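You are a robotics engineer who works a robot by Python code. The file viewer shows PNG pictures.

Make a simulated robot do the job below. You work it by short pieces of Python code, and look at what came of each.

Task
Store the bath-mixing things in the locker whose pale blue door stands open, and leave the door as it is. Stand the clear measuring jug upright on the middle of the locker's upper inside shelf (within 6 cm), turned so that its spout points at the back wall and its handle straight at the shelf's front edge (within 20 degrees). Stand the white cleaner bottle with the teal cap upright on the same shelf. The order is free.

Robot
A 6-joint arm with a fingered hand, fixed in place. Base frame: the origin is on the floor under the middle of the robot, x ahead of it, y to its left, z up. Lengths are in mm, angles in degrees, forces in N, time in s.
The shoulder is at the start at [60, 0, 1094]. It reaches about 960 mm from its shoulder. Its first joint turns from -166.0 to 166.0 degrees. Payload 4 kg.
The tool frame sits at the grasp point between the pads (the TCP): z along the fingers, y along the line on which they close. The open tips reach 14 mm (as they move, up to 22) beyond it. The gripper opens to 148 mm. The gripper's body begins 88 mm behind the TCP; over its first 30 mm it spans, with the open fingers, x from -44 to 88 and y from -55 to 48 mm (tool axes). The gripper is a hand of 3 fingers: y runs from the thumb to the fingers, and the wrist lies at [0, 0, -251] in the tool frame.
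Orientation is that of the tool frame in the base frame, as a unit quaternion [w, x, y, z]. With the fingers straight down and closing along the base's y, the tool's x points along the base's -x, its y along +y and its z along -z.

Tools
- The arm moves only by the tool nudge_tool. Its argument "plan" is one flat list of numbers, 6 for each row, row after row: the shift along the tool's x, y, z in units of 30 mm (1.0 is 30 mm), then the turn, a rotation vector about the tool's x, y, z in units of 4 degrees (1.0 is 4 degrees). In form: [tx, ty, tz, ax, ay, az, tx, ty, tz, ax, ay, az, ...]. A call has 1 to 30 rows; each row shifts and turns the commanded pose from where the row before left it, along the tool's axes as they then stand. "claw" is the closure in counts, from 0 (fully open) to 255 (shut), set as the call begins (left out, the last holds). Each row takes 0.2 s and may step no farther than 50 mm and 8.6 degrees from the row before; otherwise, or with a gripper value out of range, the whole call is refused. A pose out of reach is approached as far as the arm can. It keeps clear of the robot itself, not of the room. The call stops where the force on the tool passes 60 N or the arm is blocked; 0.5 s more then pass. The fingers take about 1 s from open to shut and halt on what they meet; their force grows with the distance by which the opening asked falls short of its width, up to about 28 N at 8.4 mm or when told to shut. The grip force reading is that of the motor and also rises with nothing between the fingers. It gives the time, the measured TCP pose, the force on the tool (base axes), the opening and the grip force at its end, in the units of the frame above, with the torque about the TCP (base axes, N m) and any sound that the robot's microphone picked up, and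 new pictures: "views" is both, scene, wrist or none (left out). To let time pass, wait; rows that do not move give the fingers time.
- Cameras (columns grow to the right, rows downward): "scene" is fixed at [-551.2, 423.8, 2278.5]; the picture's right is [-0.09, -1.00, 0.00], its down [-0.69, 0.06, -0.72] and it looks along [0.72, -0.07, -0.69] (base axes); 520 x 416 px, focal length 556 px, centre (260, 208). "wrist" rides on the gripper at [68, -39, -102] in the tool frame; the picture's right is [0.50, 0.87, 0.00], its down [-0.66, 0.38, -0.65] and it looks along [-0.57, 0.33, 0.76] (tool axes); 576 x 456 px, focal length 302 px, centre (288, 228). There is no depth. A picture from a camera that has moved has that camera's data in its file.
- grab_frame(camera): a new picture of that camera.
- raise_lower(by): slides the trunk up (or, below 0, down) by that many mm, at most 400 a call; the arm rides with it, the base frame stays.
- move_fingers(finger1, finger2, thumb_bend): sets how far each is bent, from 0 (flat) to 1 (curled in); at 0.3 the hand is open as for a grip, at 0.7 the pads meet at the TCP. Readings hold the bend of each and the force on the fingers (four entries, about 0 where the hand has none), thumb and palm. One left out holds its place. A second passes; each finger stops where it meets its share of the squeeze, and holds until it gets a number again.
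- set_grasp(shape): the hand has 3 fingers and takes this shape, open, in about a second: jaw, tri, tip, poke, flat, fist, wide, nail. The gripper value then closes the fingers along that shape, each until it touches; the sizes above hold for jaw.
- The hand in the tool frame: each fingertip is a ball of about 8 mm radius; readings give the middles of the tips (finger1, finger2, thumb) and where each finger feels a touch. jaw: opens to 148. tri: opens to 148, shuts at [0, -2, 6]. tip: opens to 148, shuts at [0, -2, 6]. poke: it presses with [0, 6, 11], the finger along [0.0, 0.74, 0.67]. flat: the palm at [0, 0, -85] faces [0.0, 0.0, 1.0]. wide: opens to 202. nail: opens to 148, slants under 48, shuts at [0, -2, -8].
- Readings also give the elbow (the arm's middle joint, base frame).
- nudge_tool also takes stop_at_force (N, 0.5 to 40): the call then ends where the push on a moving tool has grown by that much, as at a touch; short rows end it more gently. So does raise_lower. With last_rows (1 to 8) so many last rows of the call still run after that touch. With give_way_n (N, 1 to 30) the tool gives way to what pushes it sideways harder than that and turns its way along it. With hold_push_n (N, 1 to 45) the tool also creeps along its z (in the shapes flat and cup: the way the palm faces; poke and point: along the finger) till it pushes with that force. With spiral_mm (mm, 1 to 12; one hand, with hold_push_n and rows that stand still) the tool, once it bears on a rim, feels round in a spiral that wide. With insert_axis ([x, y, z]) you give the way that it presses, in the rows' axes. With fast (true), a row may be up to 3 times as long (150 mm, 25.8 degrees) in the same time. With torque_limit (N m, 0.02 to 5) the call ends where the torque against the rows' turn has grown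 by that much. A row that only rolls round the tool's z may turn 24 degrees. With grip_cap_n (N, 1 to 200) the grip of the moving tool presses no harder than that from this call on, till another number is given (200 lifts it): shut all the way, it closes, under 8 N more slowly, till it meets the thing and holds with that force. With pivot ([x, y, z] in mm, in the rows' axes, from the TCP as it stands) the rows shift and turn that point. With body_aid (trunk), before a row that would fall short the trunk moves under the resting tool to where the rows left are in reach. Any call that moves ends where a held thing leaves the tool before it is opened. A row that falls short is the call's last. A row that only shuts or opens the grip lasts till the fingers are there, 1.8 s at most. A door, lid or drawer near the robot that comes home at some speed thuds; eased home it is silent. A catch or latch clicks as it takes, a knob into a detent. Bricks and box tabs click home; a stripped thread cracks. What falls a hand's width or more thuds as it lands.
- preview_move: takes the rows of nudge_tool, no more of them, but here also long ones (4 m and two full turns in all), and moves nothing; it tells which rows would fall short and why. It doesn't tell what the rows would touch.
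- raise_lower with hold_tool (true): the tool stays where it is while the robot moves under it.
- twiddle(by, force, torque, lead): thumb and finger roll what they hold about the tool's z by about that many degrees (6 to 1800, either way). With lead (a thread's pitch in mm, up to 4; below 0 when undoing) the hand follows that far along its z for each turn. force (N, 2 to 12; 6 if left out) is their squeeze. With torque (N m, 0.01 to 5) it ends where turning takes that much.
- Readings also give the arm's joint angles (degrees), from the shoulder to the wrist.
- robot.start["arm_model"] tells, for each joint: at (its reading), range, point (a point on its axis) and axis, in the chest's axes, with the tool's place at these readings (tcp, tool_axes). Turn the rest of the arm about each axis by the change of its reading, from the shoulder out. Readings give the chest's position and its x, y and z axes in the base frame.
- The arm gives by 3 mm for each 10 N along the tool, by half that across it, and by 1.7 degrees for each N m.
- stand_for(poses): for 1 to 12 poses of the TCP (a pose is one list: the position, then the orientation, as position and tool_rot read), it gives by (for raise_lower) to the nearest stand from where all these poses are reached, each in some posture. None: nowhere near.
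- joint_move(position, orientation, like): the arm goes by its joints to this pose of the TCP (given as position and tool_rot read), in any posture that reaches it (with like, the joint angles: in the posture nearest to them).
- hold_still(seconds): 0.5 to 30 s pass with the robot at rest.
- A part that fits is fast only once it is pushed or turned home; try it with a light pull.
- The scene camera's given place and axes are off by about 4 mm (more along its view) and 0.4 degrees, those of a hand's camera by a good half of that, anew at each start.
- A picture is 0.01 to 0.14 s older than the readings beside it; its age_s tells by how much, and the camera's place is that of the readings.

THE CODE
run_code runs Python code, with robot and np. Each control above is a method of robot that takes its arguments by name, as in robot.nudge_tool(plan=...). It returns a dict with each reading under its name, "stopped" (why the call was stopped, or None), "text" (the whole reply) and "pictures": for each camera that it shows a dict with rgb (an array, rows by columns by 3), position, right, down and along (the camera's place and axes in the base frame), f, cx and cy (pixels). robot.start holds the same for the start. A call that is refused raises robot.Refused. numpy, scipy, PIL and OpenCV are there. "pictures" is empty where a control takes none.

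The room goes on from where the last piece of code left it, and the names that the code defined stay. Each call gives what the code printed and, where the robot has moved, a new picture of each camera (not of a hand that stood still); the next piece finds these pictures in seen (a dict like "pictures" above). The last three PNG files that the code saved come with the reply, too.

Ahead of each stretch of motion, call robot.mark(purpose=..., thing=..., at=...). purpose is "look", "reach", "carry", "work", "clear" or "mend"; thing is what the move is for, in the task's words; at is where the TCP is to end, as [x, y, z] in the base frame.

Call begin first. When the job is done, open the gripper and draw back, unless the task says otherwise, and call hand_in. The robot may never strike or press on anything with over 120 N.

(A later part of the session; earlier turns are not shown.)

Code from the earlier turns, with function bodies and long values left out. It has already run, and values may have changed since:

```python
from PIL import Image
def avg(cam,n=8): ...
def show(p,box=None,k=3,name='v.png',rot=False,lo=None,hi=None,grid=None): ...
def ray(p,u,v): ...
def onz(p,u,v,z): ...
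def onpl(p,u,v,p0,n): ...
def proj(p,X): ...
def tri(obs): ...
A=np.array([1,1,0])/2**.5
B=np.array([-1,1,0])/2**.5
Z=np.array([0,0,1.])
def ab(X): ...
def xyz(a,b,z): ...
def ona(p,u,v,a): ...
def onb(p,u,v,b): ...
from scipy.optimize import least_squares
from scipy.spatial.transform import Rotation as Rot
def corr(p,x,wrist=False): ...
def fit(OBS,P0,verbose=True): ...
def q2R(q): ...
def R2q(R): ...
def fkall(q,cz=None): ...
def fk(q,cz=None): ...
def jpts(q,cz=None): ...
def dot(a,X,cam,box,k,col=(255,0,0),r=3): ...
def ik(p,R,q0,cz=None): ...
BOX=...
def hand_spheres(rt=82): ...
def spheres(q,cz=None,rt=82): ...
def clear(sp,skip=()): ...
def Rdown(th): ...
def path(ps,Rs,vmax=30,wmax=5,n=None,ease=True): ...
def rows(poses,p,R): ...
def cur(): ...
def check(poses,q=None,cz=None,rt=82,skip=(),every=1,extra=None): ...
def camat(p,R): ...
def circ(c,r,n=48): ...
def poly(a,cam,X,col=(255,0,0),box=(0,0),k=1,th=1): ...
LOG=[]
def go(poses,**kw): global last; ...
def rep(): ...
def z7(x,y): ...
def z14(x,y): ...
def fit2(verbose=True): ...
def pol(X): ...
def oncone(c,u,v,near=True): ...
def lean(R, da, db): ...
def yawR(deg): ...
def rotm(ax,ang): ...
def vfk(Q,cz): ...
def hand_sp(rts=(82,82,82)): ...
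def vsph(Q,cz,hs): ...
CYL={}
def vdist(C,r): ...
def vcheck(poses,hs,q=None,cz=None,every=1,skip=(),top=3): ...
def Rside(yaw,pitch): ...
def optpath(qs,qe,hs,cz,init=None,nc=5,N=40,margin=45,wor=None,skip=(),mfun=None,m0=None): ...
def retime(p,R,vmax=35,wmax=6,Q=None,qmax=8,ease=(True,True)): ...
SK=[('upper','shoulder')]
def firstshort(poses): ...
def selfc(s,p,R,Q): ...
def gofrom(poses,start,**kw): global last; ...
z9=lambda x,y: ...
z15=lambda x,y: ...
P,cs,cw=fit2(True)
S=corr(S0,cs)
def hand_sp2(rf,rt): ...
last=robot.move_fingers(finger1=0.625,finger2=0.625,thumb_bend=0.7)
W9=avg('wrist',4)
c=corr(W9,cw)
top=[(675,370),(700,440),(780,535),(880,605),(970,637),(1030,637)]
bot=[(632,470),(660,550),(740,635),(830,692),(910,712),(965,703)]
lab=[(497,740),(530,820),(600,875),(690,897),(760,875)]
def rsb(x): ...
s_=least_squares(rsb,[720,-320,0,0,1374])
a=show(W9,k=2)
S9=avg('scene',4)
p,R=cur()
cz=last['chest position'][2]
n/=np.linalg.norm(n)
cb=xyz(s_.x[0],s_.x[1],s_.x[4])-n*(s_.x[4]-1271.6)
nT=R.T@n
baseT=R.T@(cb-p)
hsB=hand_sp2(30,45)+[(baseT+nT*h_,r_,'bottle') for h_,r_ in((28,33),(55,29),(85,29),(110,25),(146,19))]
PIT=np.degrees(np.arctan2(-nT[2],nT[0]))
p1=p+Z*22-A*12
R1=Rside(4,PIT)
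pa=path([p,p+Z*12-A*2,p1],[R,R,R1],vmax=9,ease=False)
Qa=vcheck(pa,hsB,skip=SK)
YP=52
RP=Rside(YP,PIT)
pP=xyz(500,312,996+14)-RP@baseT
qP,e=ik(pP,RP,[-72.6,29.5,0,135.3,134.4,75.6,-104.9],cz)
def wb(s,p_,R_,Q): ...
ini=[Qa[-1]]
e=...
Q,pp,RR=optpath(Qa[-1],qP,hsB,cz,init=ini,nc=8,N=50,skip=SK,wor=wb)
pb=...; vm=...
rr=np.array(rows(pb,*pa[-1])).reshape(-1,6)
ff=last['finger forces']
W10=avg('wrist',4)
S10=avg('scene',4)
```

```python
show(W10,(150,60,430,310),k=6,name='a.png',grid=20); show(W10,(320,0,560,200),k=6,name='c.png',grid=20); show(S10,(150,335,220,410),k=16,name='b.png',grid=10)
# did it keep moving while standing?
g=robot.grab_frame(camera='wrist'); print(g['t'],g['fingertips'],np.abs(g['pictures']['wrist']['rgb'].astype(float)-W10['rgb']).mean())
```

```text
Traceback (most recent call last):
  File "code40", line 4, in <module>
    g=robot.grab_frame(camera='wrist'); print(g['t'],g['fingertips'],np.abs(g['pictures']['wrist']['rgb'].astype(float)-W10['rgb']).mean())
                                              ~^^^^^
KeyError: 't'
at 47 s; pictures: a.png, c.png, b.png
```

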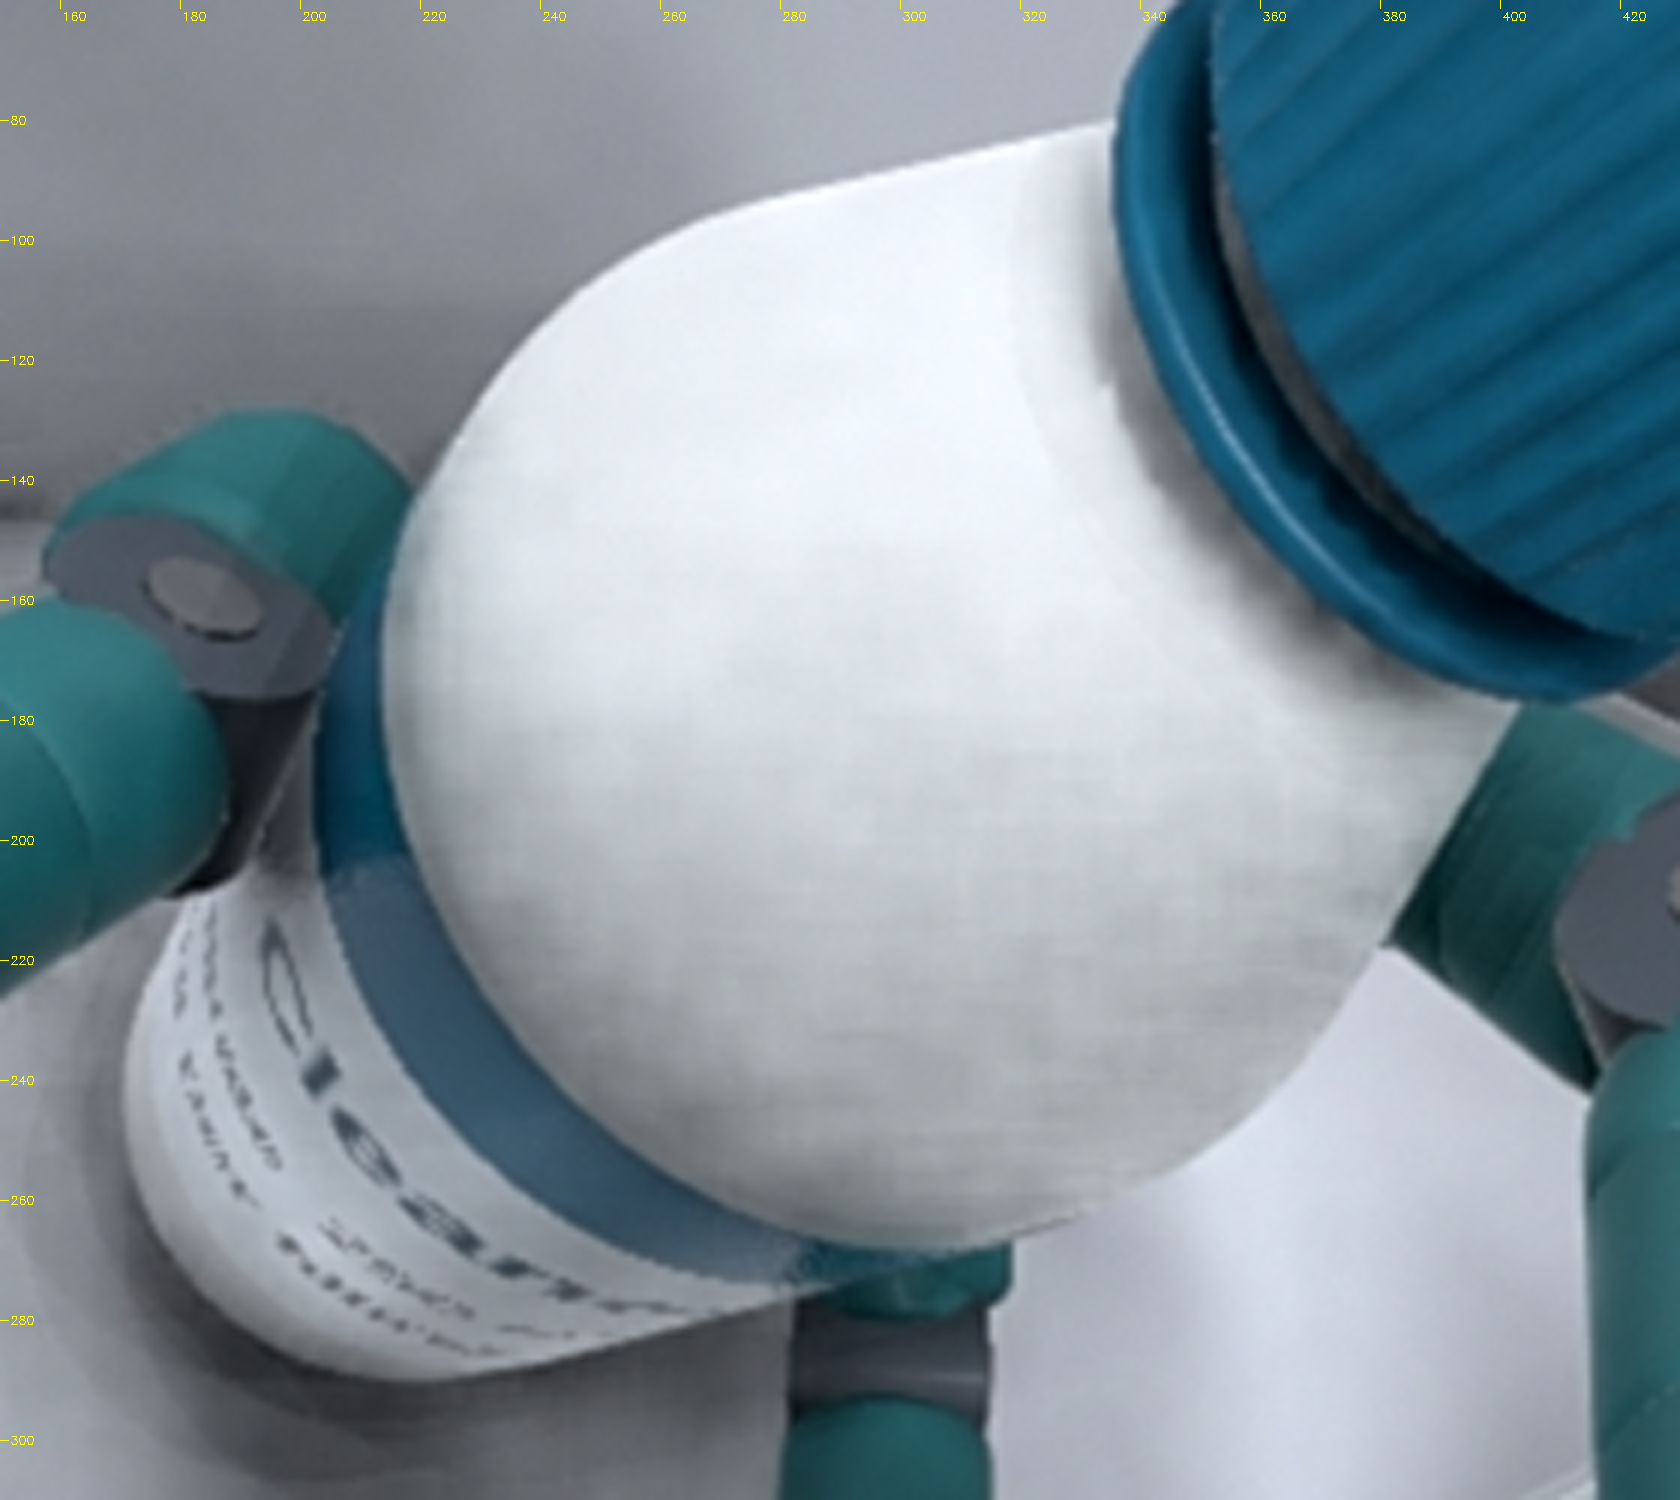

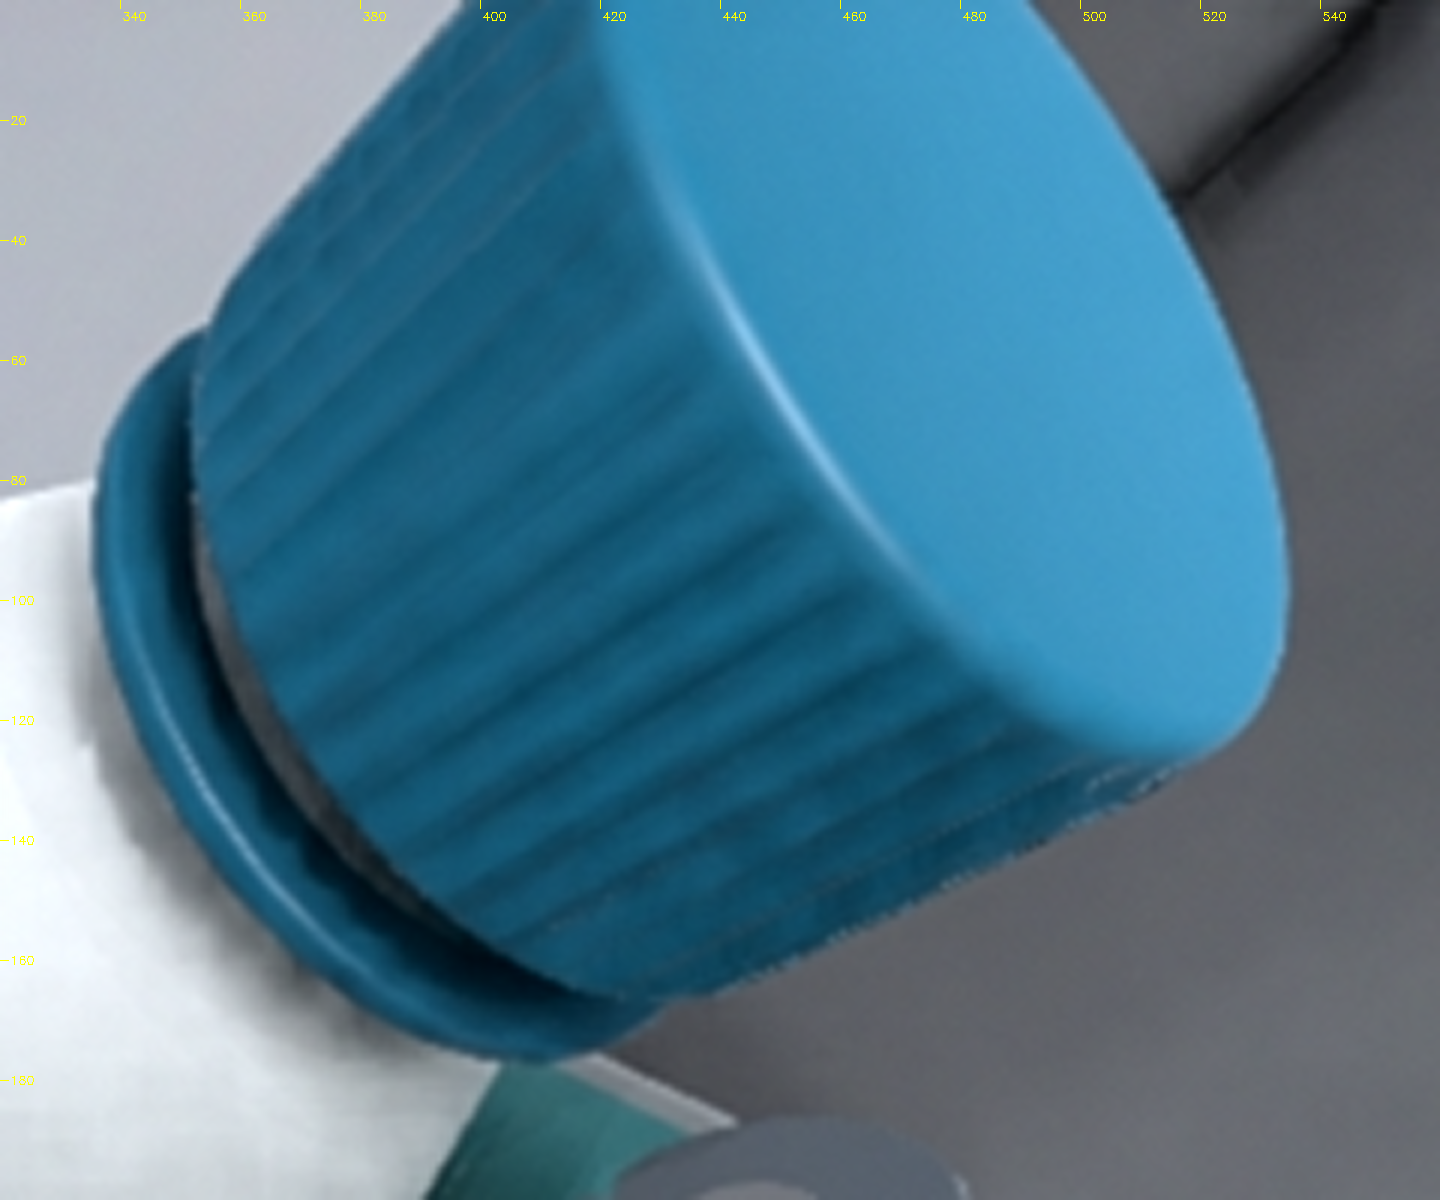

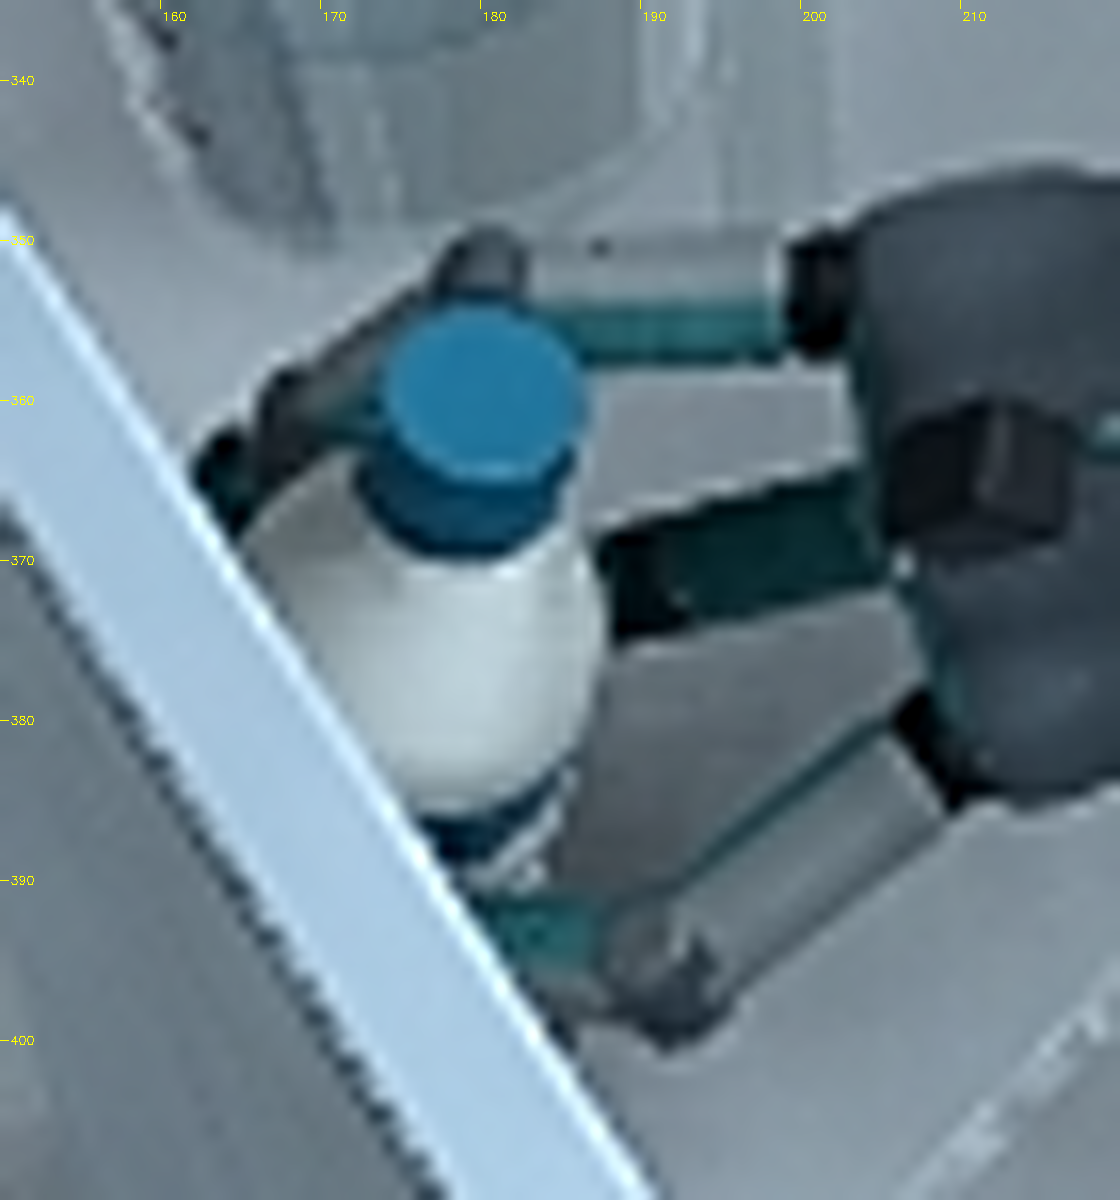

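```python
p,R=cur(); c=corr(W10,cw)
za=lambda x,y:(150+x/6,60+y/6); zc=lambda x,y:(320+x/6,y/6)
top=[za(*q) for q in((383,620),(385,740),(420,875),(490,1005),(590,1120),(700,1195),(810,1238),(920,1250))]
bot=[za(*q) for q in((315,750),(325,890),(375,1020),(460,1145),(570,1230),(690,1277),(780,1285))]
capb=[zc(*q) for q in((195,400),(205,510),(245,630),(320,770),(420,890),(530,968),(620,997))]
capt=[zc(*q) for q in((1030,5),(1130,135),(1215,290),(1272,450),(1290,590),(1270,690),(1210,748))]
sil=[za(*q) for q in((165,935),(560,1355),(700,1318),(850,1280))]
silc=[zc(*q) for q in((440,30),(300,195),(800,960),(1100,820))]
def rsb(x):
    n=Z+A*x[2]+B*x[3]; n=n/np.linalg.norm(n); c0=xyz(x[0],x[1],x[4]); r=[]
    for pts,hh,rad,w in((top,0,28.3,1),(bot,-15,28.3,1),(capb,x[5],x[6],2),(capt,x[7],x[6]-.5,1)):
        for u,v in pts: r.append(w*(np.linalg.norm(onpl(c,u,v,c0+n*hh,n)-c0-n*hh)-rad))
    for pts,rad,w in((sil,28.3,1),(silc,x[6],2)):
        for u,v in pts:
            o,d=ray(c,u,v); m=np.cross(d,n); r.append(w*(abs((c0-o)@m)/np.linalg.norm(m)-rad))
    r+=list((proj(S,c0+n*x[7])-[180.2,359.5])*1.0); r.append((x[7]-62.5)*.4)
    return r
s2=least_squares(rsb,[497,300,-.15,-.2,1108,43,14.5,62]); print(np.round(s2.x,3).tolist(),np.round(s2.fun,1))
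n=Z+A*s2.x[2]+B*s2.x[3]; n/=np.linalg.norm(n); c0=xyz(s2.x[0],s2.x[1],s2.x[4])
print('tilt',np.degrees(np.arccos(n[2])),'n tool',(R.T@n).round(3).tolist(),'base',ab(c0-n*101),'base tool',R.T@(c0-n*101-p),'cap top tool',R.T@(c0+n*62-p))
a=show(W10,k=2)
def circ3(cc,n,r):
    u=np.cross(n,[1,0,0]);u/=np.linalg.norm(u);v=np.cross(n,u);t=np.linspace(0,2*np.pi,49)[:,None]; return cc+r*(np.cos(t)*u+np.sin(t)*v)
for hh,rr in((0,28.3),(-15,28.3),(-77,28.3),(-97,28),(s2.x[5],s2.x[6]),(s2.x[7],s2.x[6])): poly(a,c,circ3(c0+n*hh,n,rr),k=2)
Image.fromarray(a).save('v.png')
print('left wall',ab(onz(c,6,148.5,996)),ab(onz(c,150,147,996)),'front',ab(onz(c,36,290,996)))
print(np.abs(avg('wrist',2)['rgb']-W10['rgb']).mean())
```

```text
[487.99, 298.949, -0.252, -0.307, 1116.105, 39.797, 13.071, 58.516] [-1.2 -0.7 -0.4 -0.2 -0.1 -0.3 -0.5 -1.1 -0.7 -0.1  0.3  0.7  0.7  0.4
 -0.1  0.7  0.5  0.  -0.2 -0.2 -0.3 -0.5 -2.  -3.4 -2.9 -0.8  1.9  4.4
  6.7  0.6  2.7  0.8 -0.6  0.1  0.1 -0.8 -1.4  3.9 -0.6 -1.6]
tilt 21.66380145200236 n tool [0.833, -0.001, -0.553] base [ 511.7  327.8 1022.2] base tool [-53.7 -11.1  30.8] cap top tool [ 82.1 -11.2 -59.3]
left wall [423.7 416.4 996. ] [499.9 417.2 996. ] front [422.6 331.3 996. ]
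3.996971640980344
at 47 s; pictures: v.png
```

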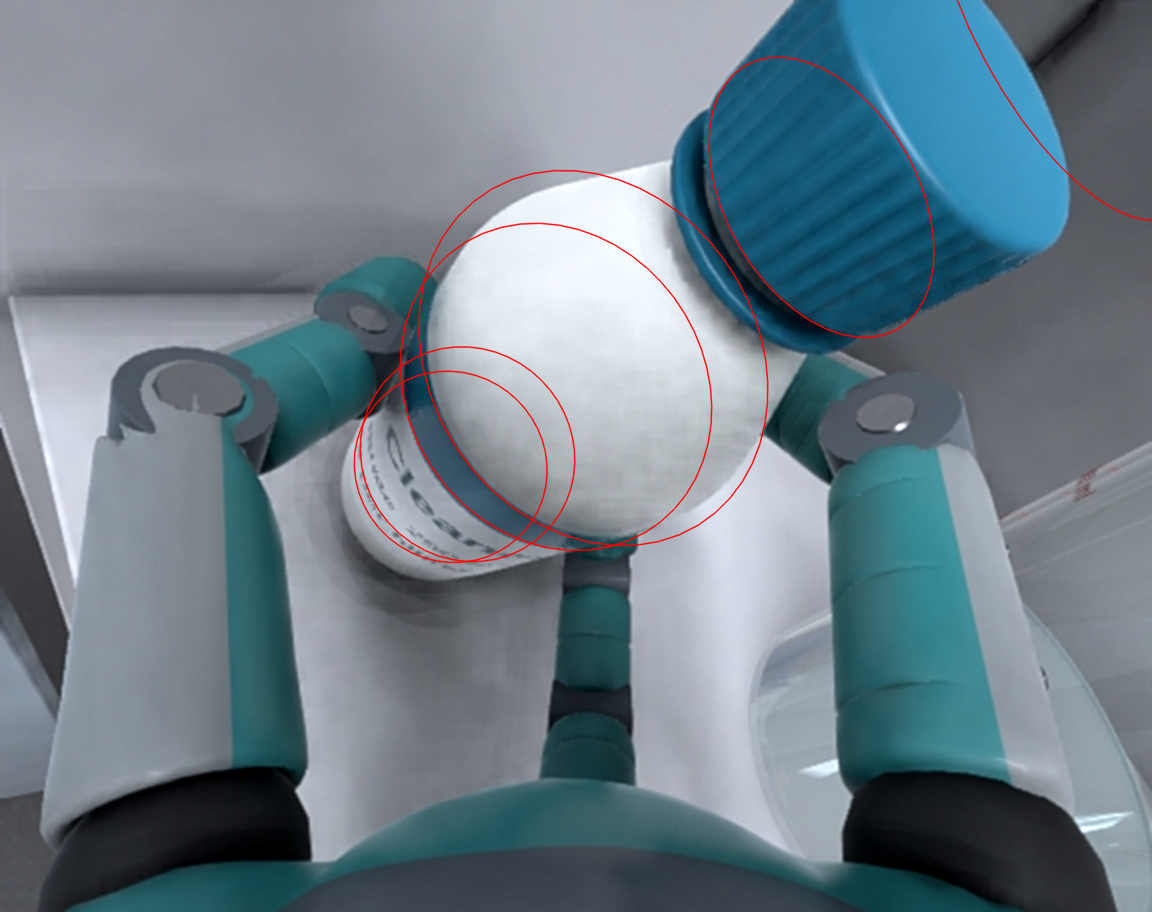

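```python
capt2=capt+[zc(*q) for q in((595,15),(650,190),(740,370),(850,530),(980,670),(1100,745))]
basep=[za(*q) for q in((125,1090),(150,1215),(230,1320),(330,1368),(420,1380))]
def circ3(cc,n,r,m=49):
    u=np.cross(n,[1,0,0]);u/=np.linalg.norm(u);v=np.cross(n,u);t=np.linspace(0,2*np.pi,m)[:,None]; return cc+r*(np.cos(t)*u+np.sin(t)*v)
def pdist(c,cc,n,r,pts):
    U=proj(c,circ3(cc,n,r,361)); out=[]
    for q in pts:
        i=min(np.argmin(((U-q)**2).sum(1)),359); t=U[i+1]-U[i]; t/=np.linalg.norm(t); d=np.array(q)-U[i]; out.append(d[0]*t[1]-d[1]*t[0])
    return out
def rsb(x):
    n=Z+A*x[2]+B*x[3]; n=n/np.linalg.norm(n); c0=xyz(x[0],x[1],x[4]); r=[]
    for pts,hh,rad,w in((top,0,28.3,1),(bot,-15,28.3,1),(capb,x[5],x[6],.7),(capt2,x[7],x[6]-.3,.4),(basep,-96,28,.7)):
        r+=[w*d for d in pdist(c,c0+n*hh,n,rad,pts)]
    for pts,rad,w in((sil,28.3,2),(silc,x[6],3)):
        for u,v in pts:
            o,d=ray(c,u,v); m=np.cross(d,n); r.append(w*(abs((c0-o)@m)/np.linalg.norm(m)-rad))
    r+=list((proj(S,c0+n*x[7])-[180.2,359.5])*.7); r.append((x[7]-62.5)*.4)
    return r
s2=least_squares(rsb,[494,302,-.2,-.25,1106,43,14.5,62],diff_step=1e-4,x_scale=[1,1,.01,.01,1,1,1,1]); print(np.round(s2.x,3).tolist(),np.round(s2.fun,1))
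n=Z+A*s2.x[2]+B*s2.x[3]; n/=np.linalg.norm(n); c0=xyz(s2.x[0],s2.x[1],s2.x[4])
print('tilt',np.degrees(np.arccos(n[2])),'n tool',(R.T@n).round(3).tolist(),'base',ab(c0-n*101),'base tool',R.T@(c0-n*101-p),'cap top tool',R.T@(c0+n*62-p))
a=show(W10,k=2)
for hh,rr in((0,28.3),(-15,28.3),(-77,28.3),(-96,28),(s2.x[5],s2.x[6]),(s2.x[7],s2.x[6])): poly(a,c,circ3(c0+n*hh,n,rr),k=2)
Image.fromarray(a).save('v.png')
```

```text
[494.348, 303.053, -0.17, -0.254, 1105.067, 46.827, 14.895, 61.453] [ 0.3  0.3  0.2  0.2 -0.2  0.   0.1  0.6  0.5  0.3  0.3 -0.8 -0.8 -0.5
  0.3  0.2  0.1  0.2 -0.2 -0.5 -0.2  0.5 -0.3 -0.7 -0.7 -0.5 -0.1  0.3
  0.5 -0.8 -0.4 -0.2 -0.2 -0.4 -0.2  0.1 -0.2 -0.6 -0.1 -0.1  0.9  0.2
 -0.2 -0.3 -0.1 -0.4 -0.2 -0.1 -0.6  0.2 -0.4]
tilt 16.977660448016685 n tool [0.875, 0.03, -0.483] base [ 510.7  327.6 1008.5] base tool [-67.3 -11.9  33. ] cap top tool [ 75.4  -7.  -45.7]
at 47 s; pictures: v.png
```

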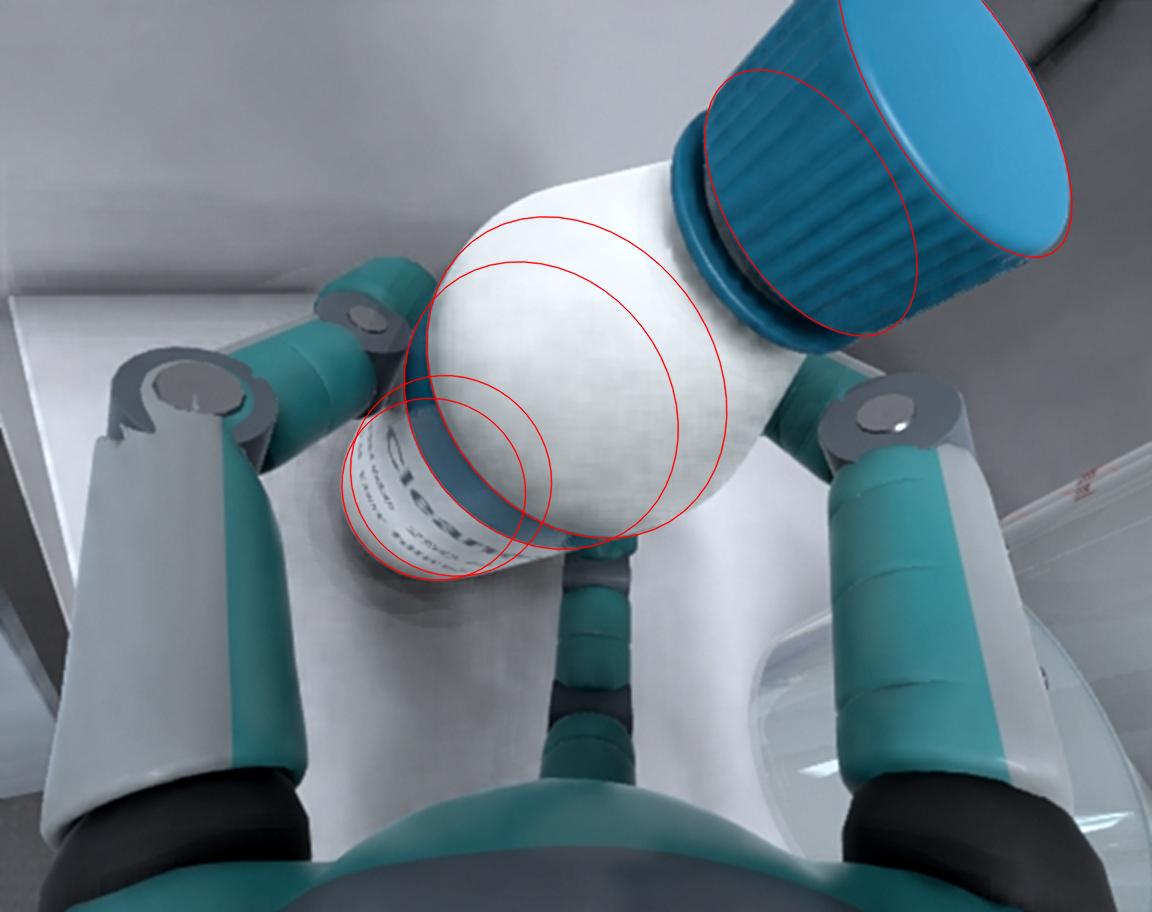

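```python
BOX['sideL']=([388,416,0],[840,441,1510])
p,R=cur(); nT=R.T@n; baseT=R.T@(c0-n*101-p); foot=c0-n*101
ax=np.cross(n,Z); ang=np.arcsin(np.linalg.norm(ax)); ax/=np.linalg.norm(ax)
pl=[]
for f,dz in((.12,1),(.36,1),(.64,0),(.88,-2),(1.0,-4)):
    R_=Rot.from_rotvec(ax*ang*f).as_matrix()@R; pl.append((foot+Z*dz-R_@baseT,R_))
hsB=hand_sp2(30,45)
vcheck(pl,hsB,skip=SK); t=firstshort(pl); print(t)
if t[0] is None:
    robot.mark(purpose='carry',thing='white cleaner bottle with the teal cap',at=(pl[-1][0]-Z*8).tolist())
    go(pl)
    W11=avg('wrist',4); S11=avg('scene',4); p,R=cur(); c=corr(W11,cw)
    a=show(W11,k=3,grid=50); n1=R@nT; b1=p+R@baseT
    for hh,rr in((0,28.3),(-15,28.3),(-96,28),(s2.x[5],s2.x[6]),(s2.x[7],s2.x[6])): poly(a,c,circ3(b1+n1*(101+hh),n1,rr),k=3)
    Image.fromarray(a).save('v.png'); print('foot',ab(b1),'tilt',np.degrees(np.arccos(n1[2])))
```

```text
0 [ 510  308 1083] yaw 52 pitch 14 [ -72   27  133  132   69 -100]  finger-shelf:35 hand-handle:43 finger-handle:44
1 [ 513  313 1084] yaw 52 pitch 18 [-73  26 131 134  59 -95]  finger-shelf:40 hand-handle:41 finger-handle:45
2 [ 516  318 1084] yaw 52 pitch 23 [-74  24 128 135  49 -88]  hand-handle:39 finger-shelf:45 finger-handle:47
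3 [ 519  322 1082] yaw 51 pitch 27 [-74  23 125 134  40 -82]  hand-handle:38 finger-shelf:48 finger-handle:48
4 [ 521  325 1080] yaw 51 pitch 29 [-75  23 123 133  37 -79]  hand-handle:38 finger-shelf:48 finger-handle:49
(None, 'every row is in reach')
t 48.3 stopped None ab [ 519.3  324.1 1079.1] z-axis [0.55, 0.68, -0.484] y-axis [0.787, -0.616, 0.029]
{'force': [0.6, -0.1, -2.1], 'wrist_torque': [0.02, -0.01, 0.0], 'finger_gap': 44.4, 'grasp_force': 23.5, 'bend': [0.61, 0.57, 0.58], 'finger forces': [10.5, 12.9, 0.0, 0.0, 23.2, 0.1], 'fingertips': [[17.8, 15.7, 6.9], [-24.5, 21.2, 9.0], [-0.1, -39.6, 10.0]], 'joint angles': [-74.8, 22.8, 0.0, 123.6, 133.1, 36.5, -78.6], 'chest position': [-0.7, 1.3, 1093.9]}
['touch: [[17.4, 11.6, 5.2], [-24.6, 15.6, 9.3], [-0.6, -37.0, 5.1]]', "joints allow a turn about the tool's z of: [250.0, -90.0]"]
foot [ 509.3  327.2 1004. ] tilt 0.13483360953999413
at 48 s; pictures: scene, wrist, v.png
```

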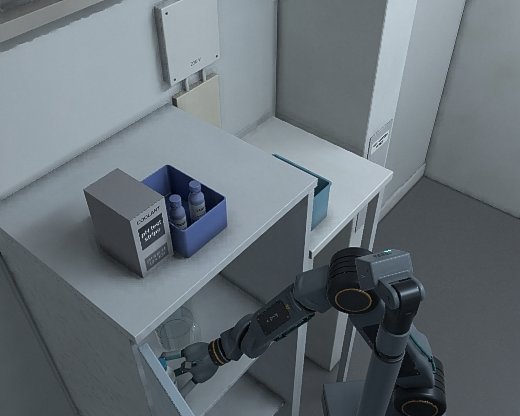

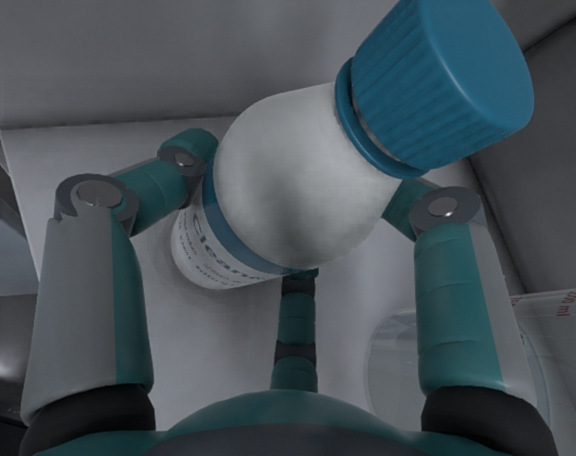

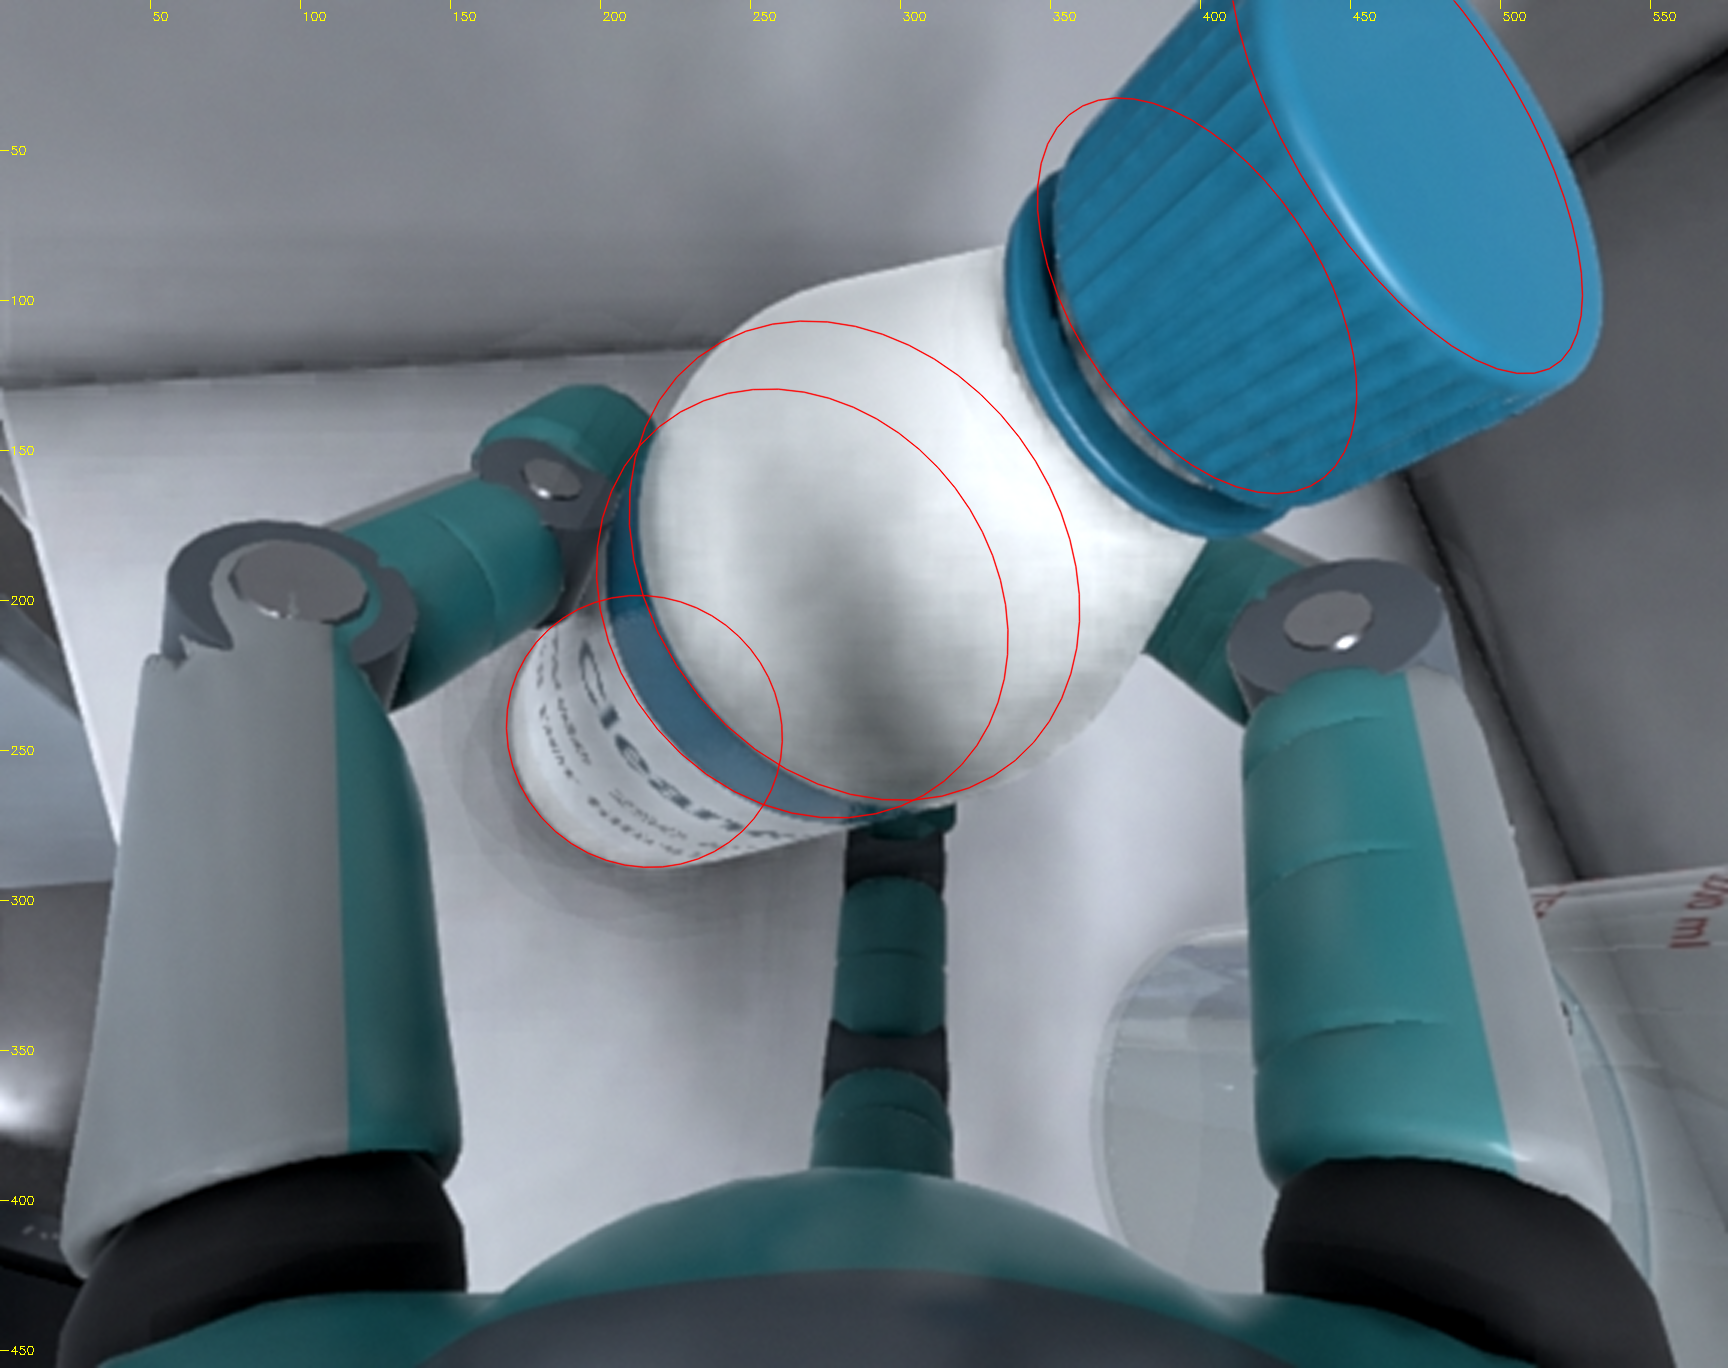

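```python
p,R=cur()
pl=[(p-Z*d,R) for d in (2.5,4.5,6,7.5,9,10.5,12,13.5,15,16.5,18)]
go(pl,stop_at_force=3.5)
W12=avg('wrist',4); show(W12,k=3,name='a.png',grid=50)
```

```text
t 50.2 stopped stopped in row 7: the force on the tool changed by as much as was asked; the commanded pose now lies on the row's line, as far along as the tool got ab [ 519.6  323.9 1071.4] z-axis [0.55, 0.682, -0.482] y-axis [0.787, -0.616, 0.028]
{'force': [-0.6, -0.3, -0.5], 'wrist_torque': [0.01, 0.03, -0.01], 'finger_gap': 44.2, 'grasp_force': 24.2, 'bend': [0.61, 0.57, 0.57], 'finger forces': [11.0, 13.0, 0.0, 0.0, 24.4, 0.0], 'fingertips': [[19.3, 16.5, 7.1], [-24.5, 21.2, 9.0], [-0.1, -39.6, 10.0]], 'joint angles': [-74.7, 23.8, 0.0, 123.9, 133.8, 37.6, -80.2], 'chest position': [-0.8, 1.2, 1093.8]}
['touch: [[18.4, 11.1, 4.9], [-22.4, 15.8, 9.0], [-0.7, -37.0, 4.7]]', "joints allow a turn about the tool's z of: [250.0, -90.0]", "stopped in row 7: the force on the tool changed by as much as was asked; the commanded pose now lies on the row's line, as far along as the tool got"]
at 50 s; pictures: scene, wrist, a.png
```

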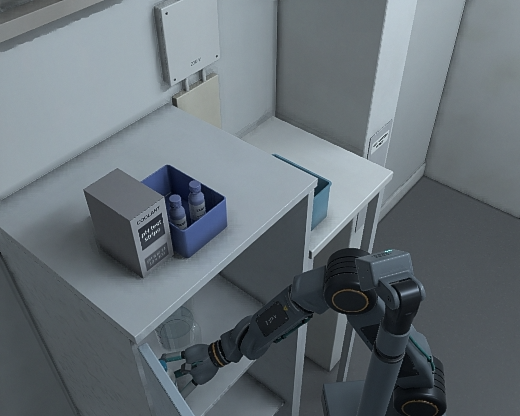

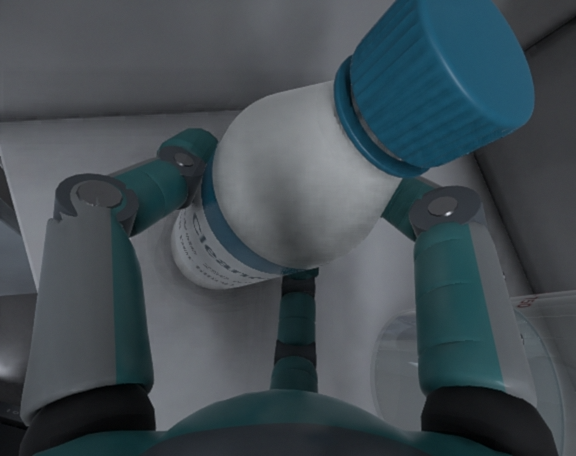

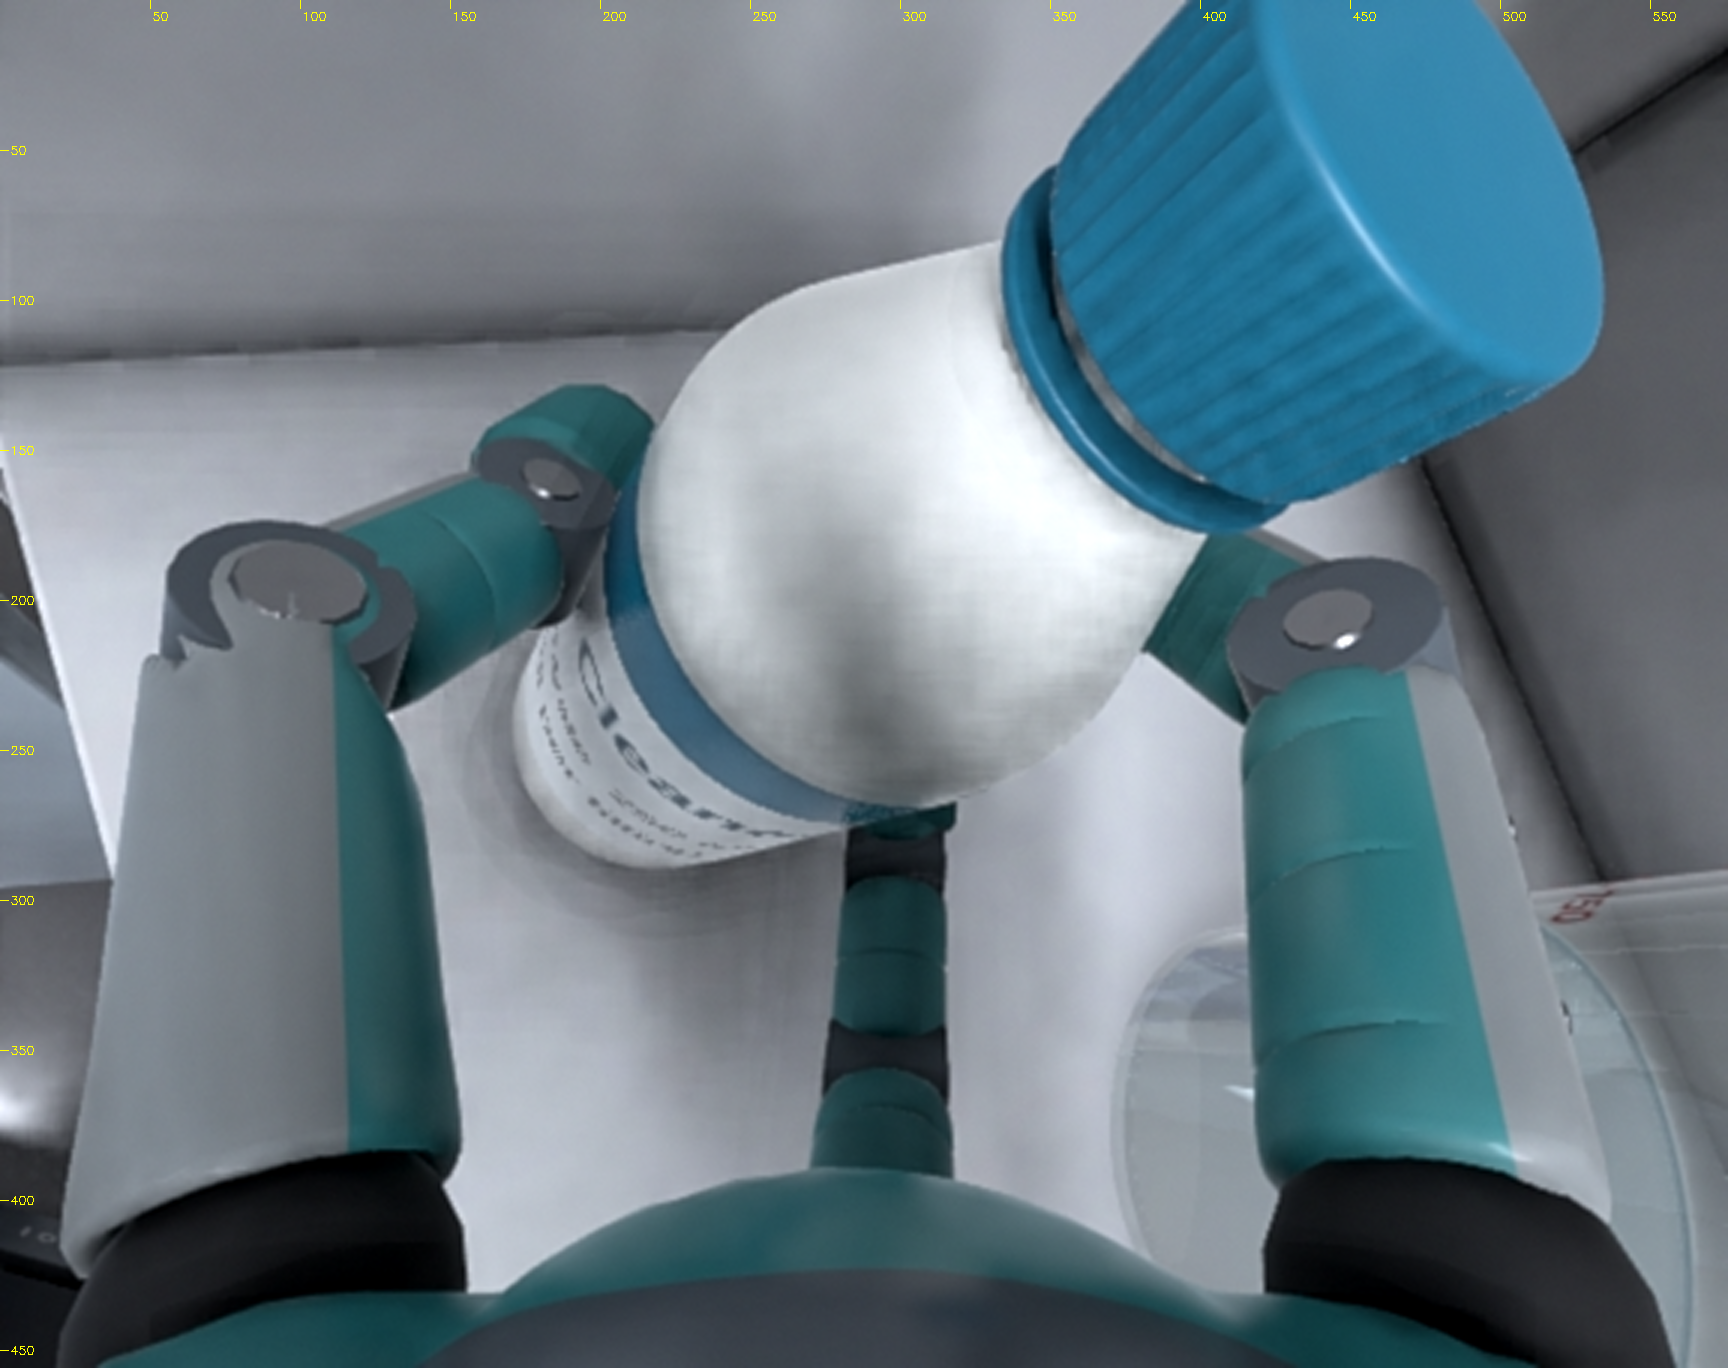

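```python
robot.mark(purpose='clear',thing='white cleaner bottle with the teal cap',at=xyz(400,175,1185).tolist())
last=robot.nudge_tool(plan=[0]*18,claw=55); LOG.append(last); rep()
W13=avg('wrist',4); p,R=cur(); c=corr(W13,cw)
a=show(W13,k=3,grid=50)
for hh,rr in((0,28.3),(-15,28.3),(-96,28),(s2.x[5],s2.x[6]),(s2.x[7],s2.x[6])): poly(a,c,circ3(xyz(509.5,327,996+101+hh),Z,rr),k=3)
Image.fromarray(a).save('v.png')
```

```text
t 52.1 stopped None ab [ 519.4  324.1 1071.4] z-axis [0.55, 0.682, -0.482] y-axis [0.787, -0.616, 0.028]
{'force': [-0.2, -0.1, -0.7], 'wrist_torque': [-0.01, 0.05, 0.04], 'finger_gap': 115.5, 'grasp_force': 0.1, 'bend': [0.39, 0.39, 0.39], 'finger forces': [0.0, 0.0, 0.0, 0.0, 0.1, 0.0], 'fingertips': [[56.7, 33.2, 6.3], [-57.3, 33.1, 5.2], [0.2, -65.4, 6.3]], 'joint angles': [-74.8, 23.8, 0.0, 123.9, 134.0, 37.7, -80.3], 'chest position': [-0.7, 1.2, 1093.9]}
['mean force: [0.07, -0.01, -0.12]', "joints allow a turn about the tool's z of: [250.0, -90.0]"]
at 52 s; pictures: scene, wrist, v.png
```

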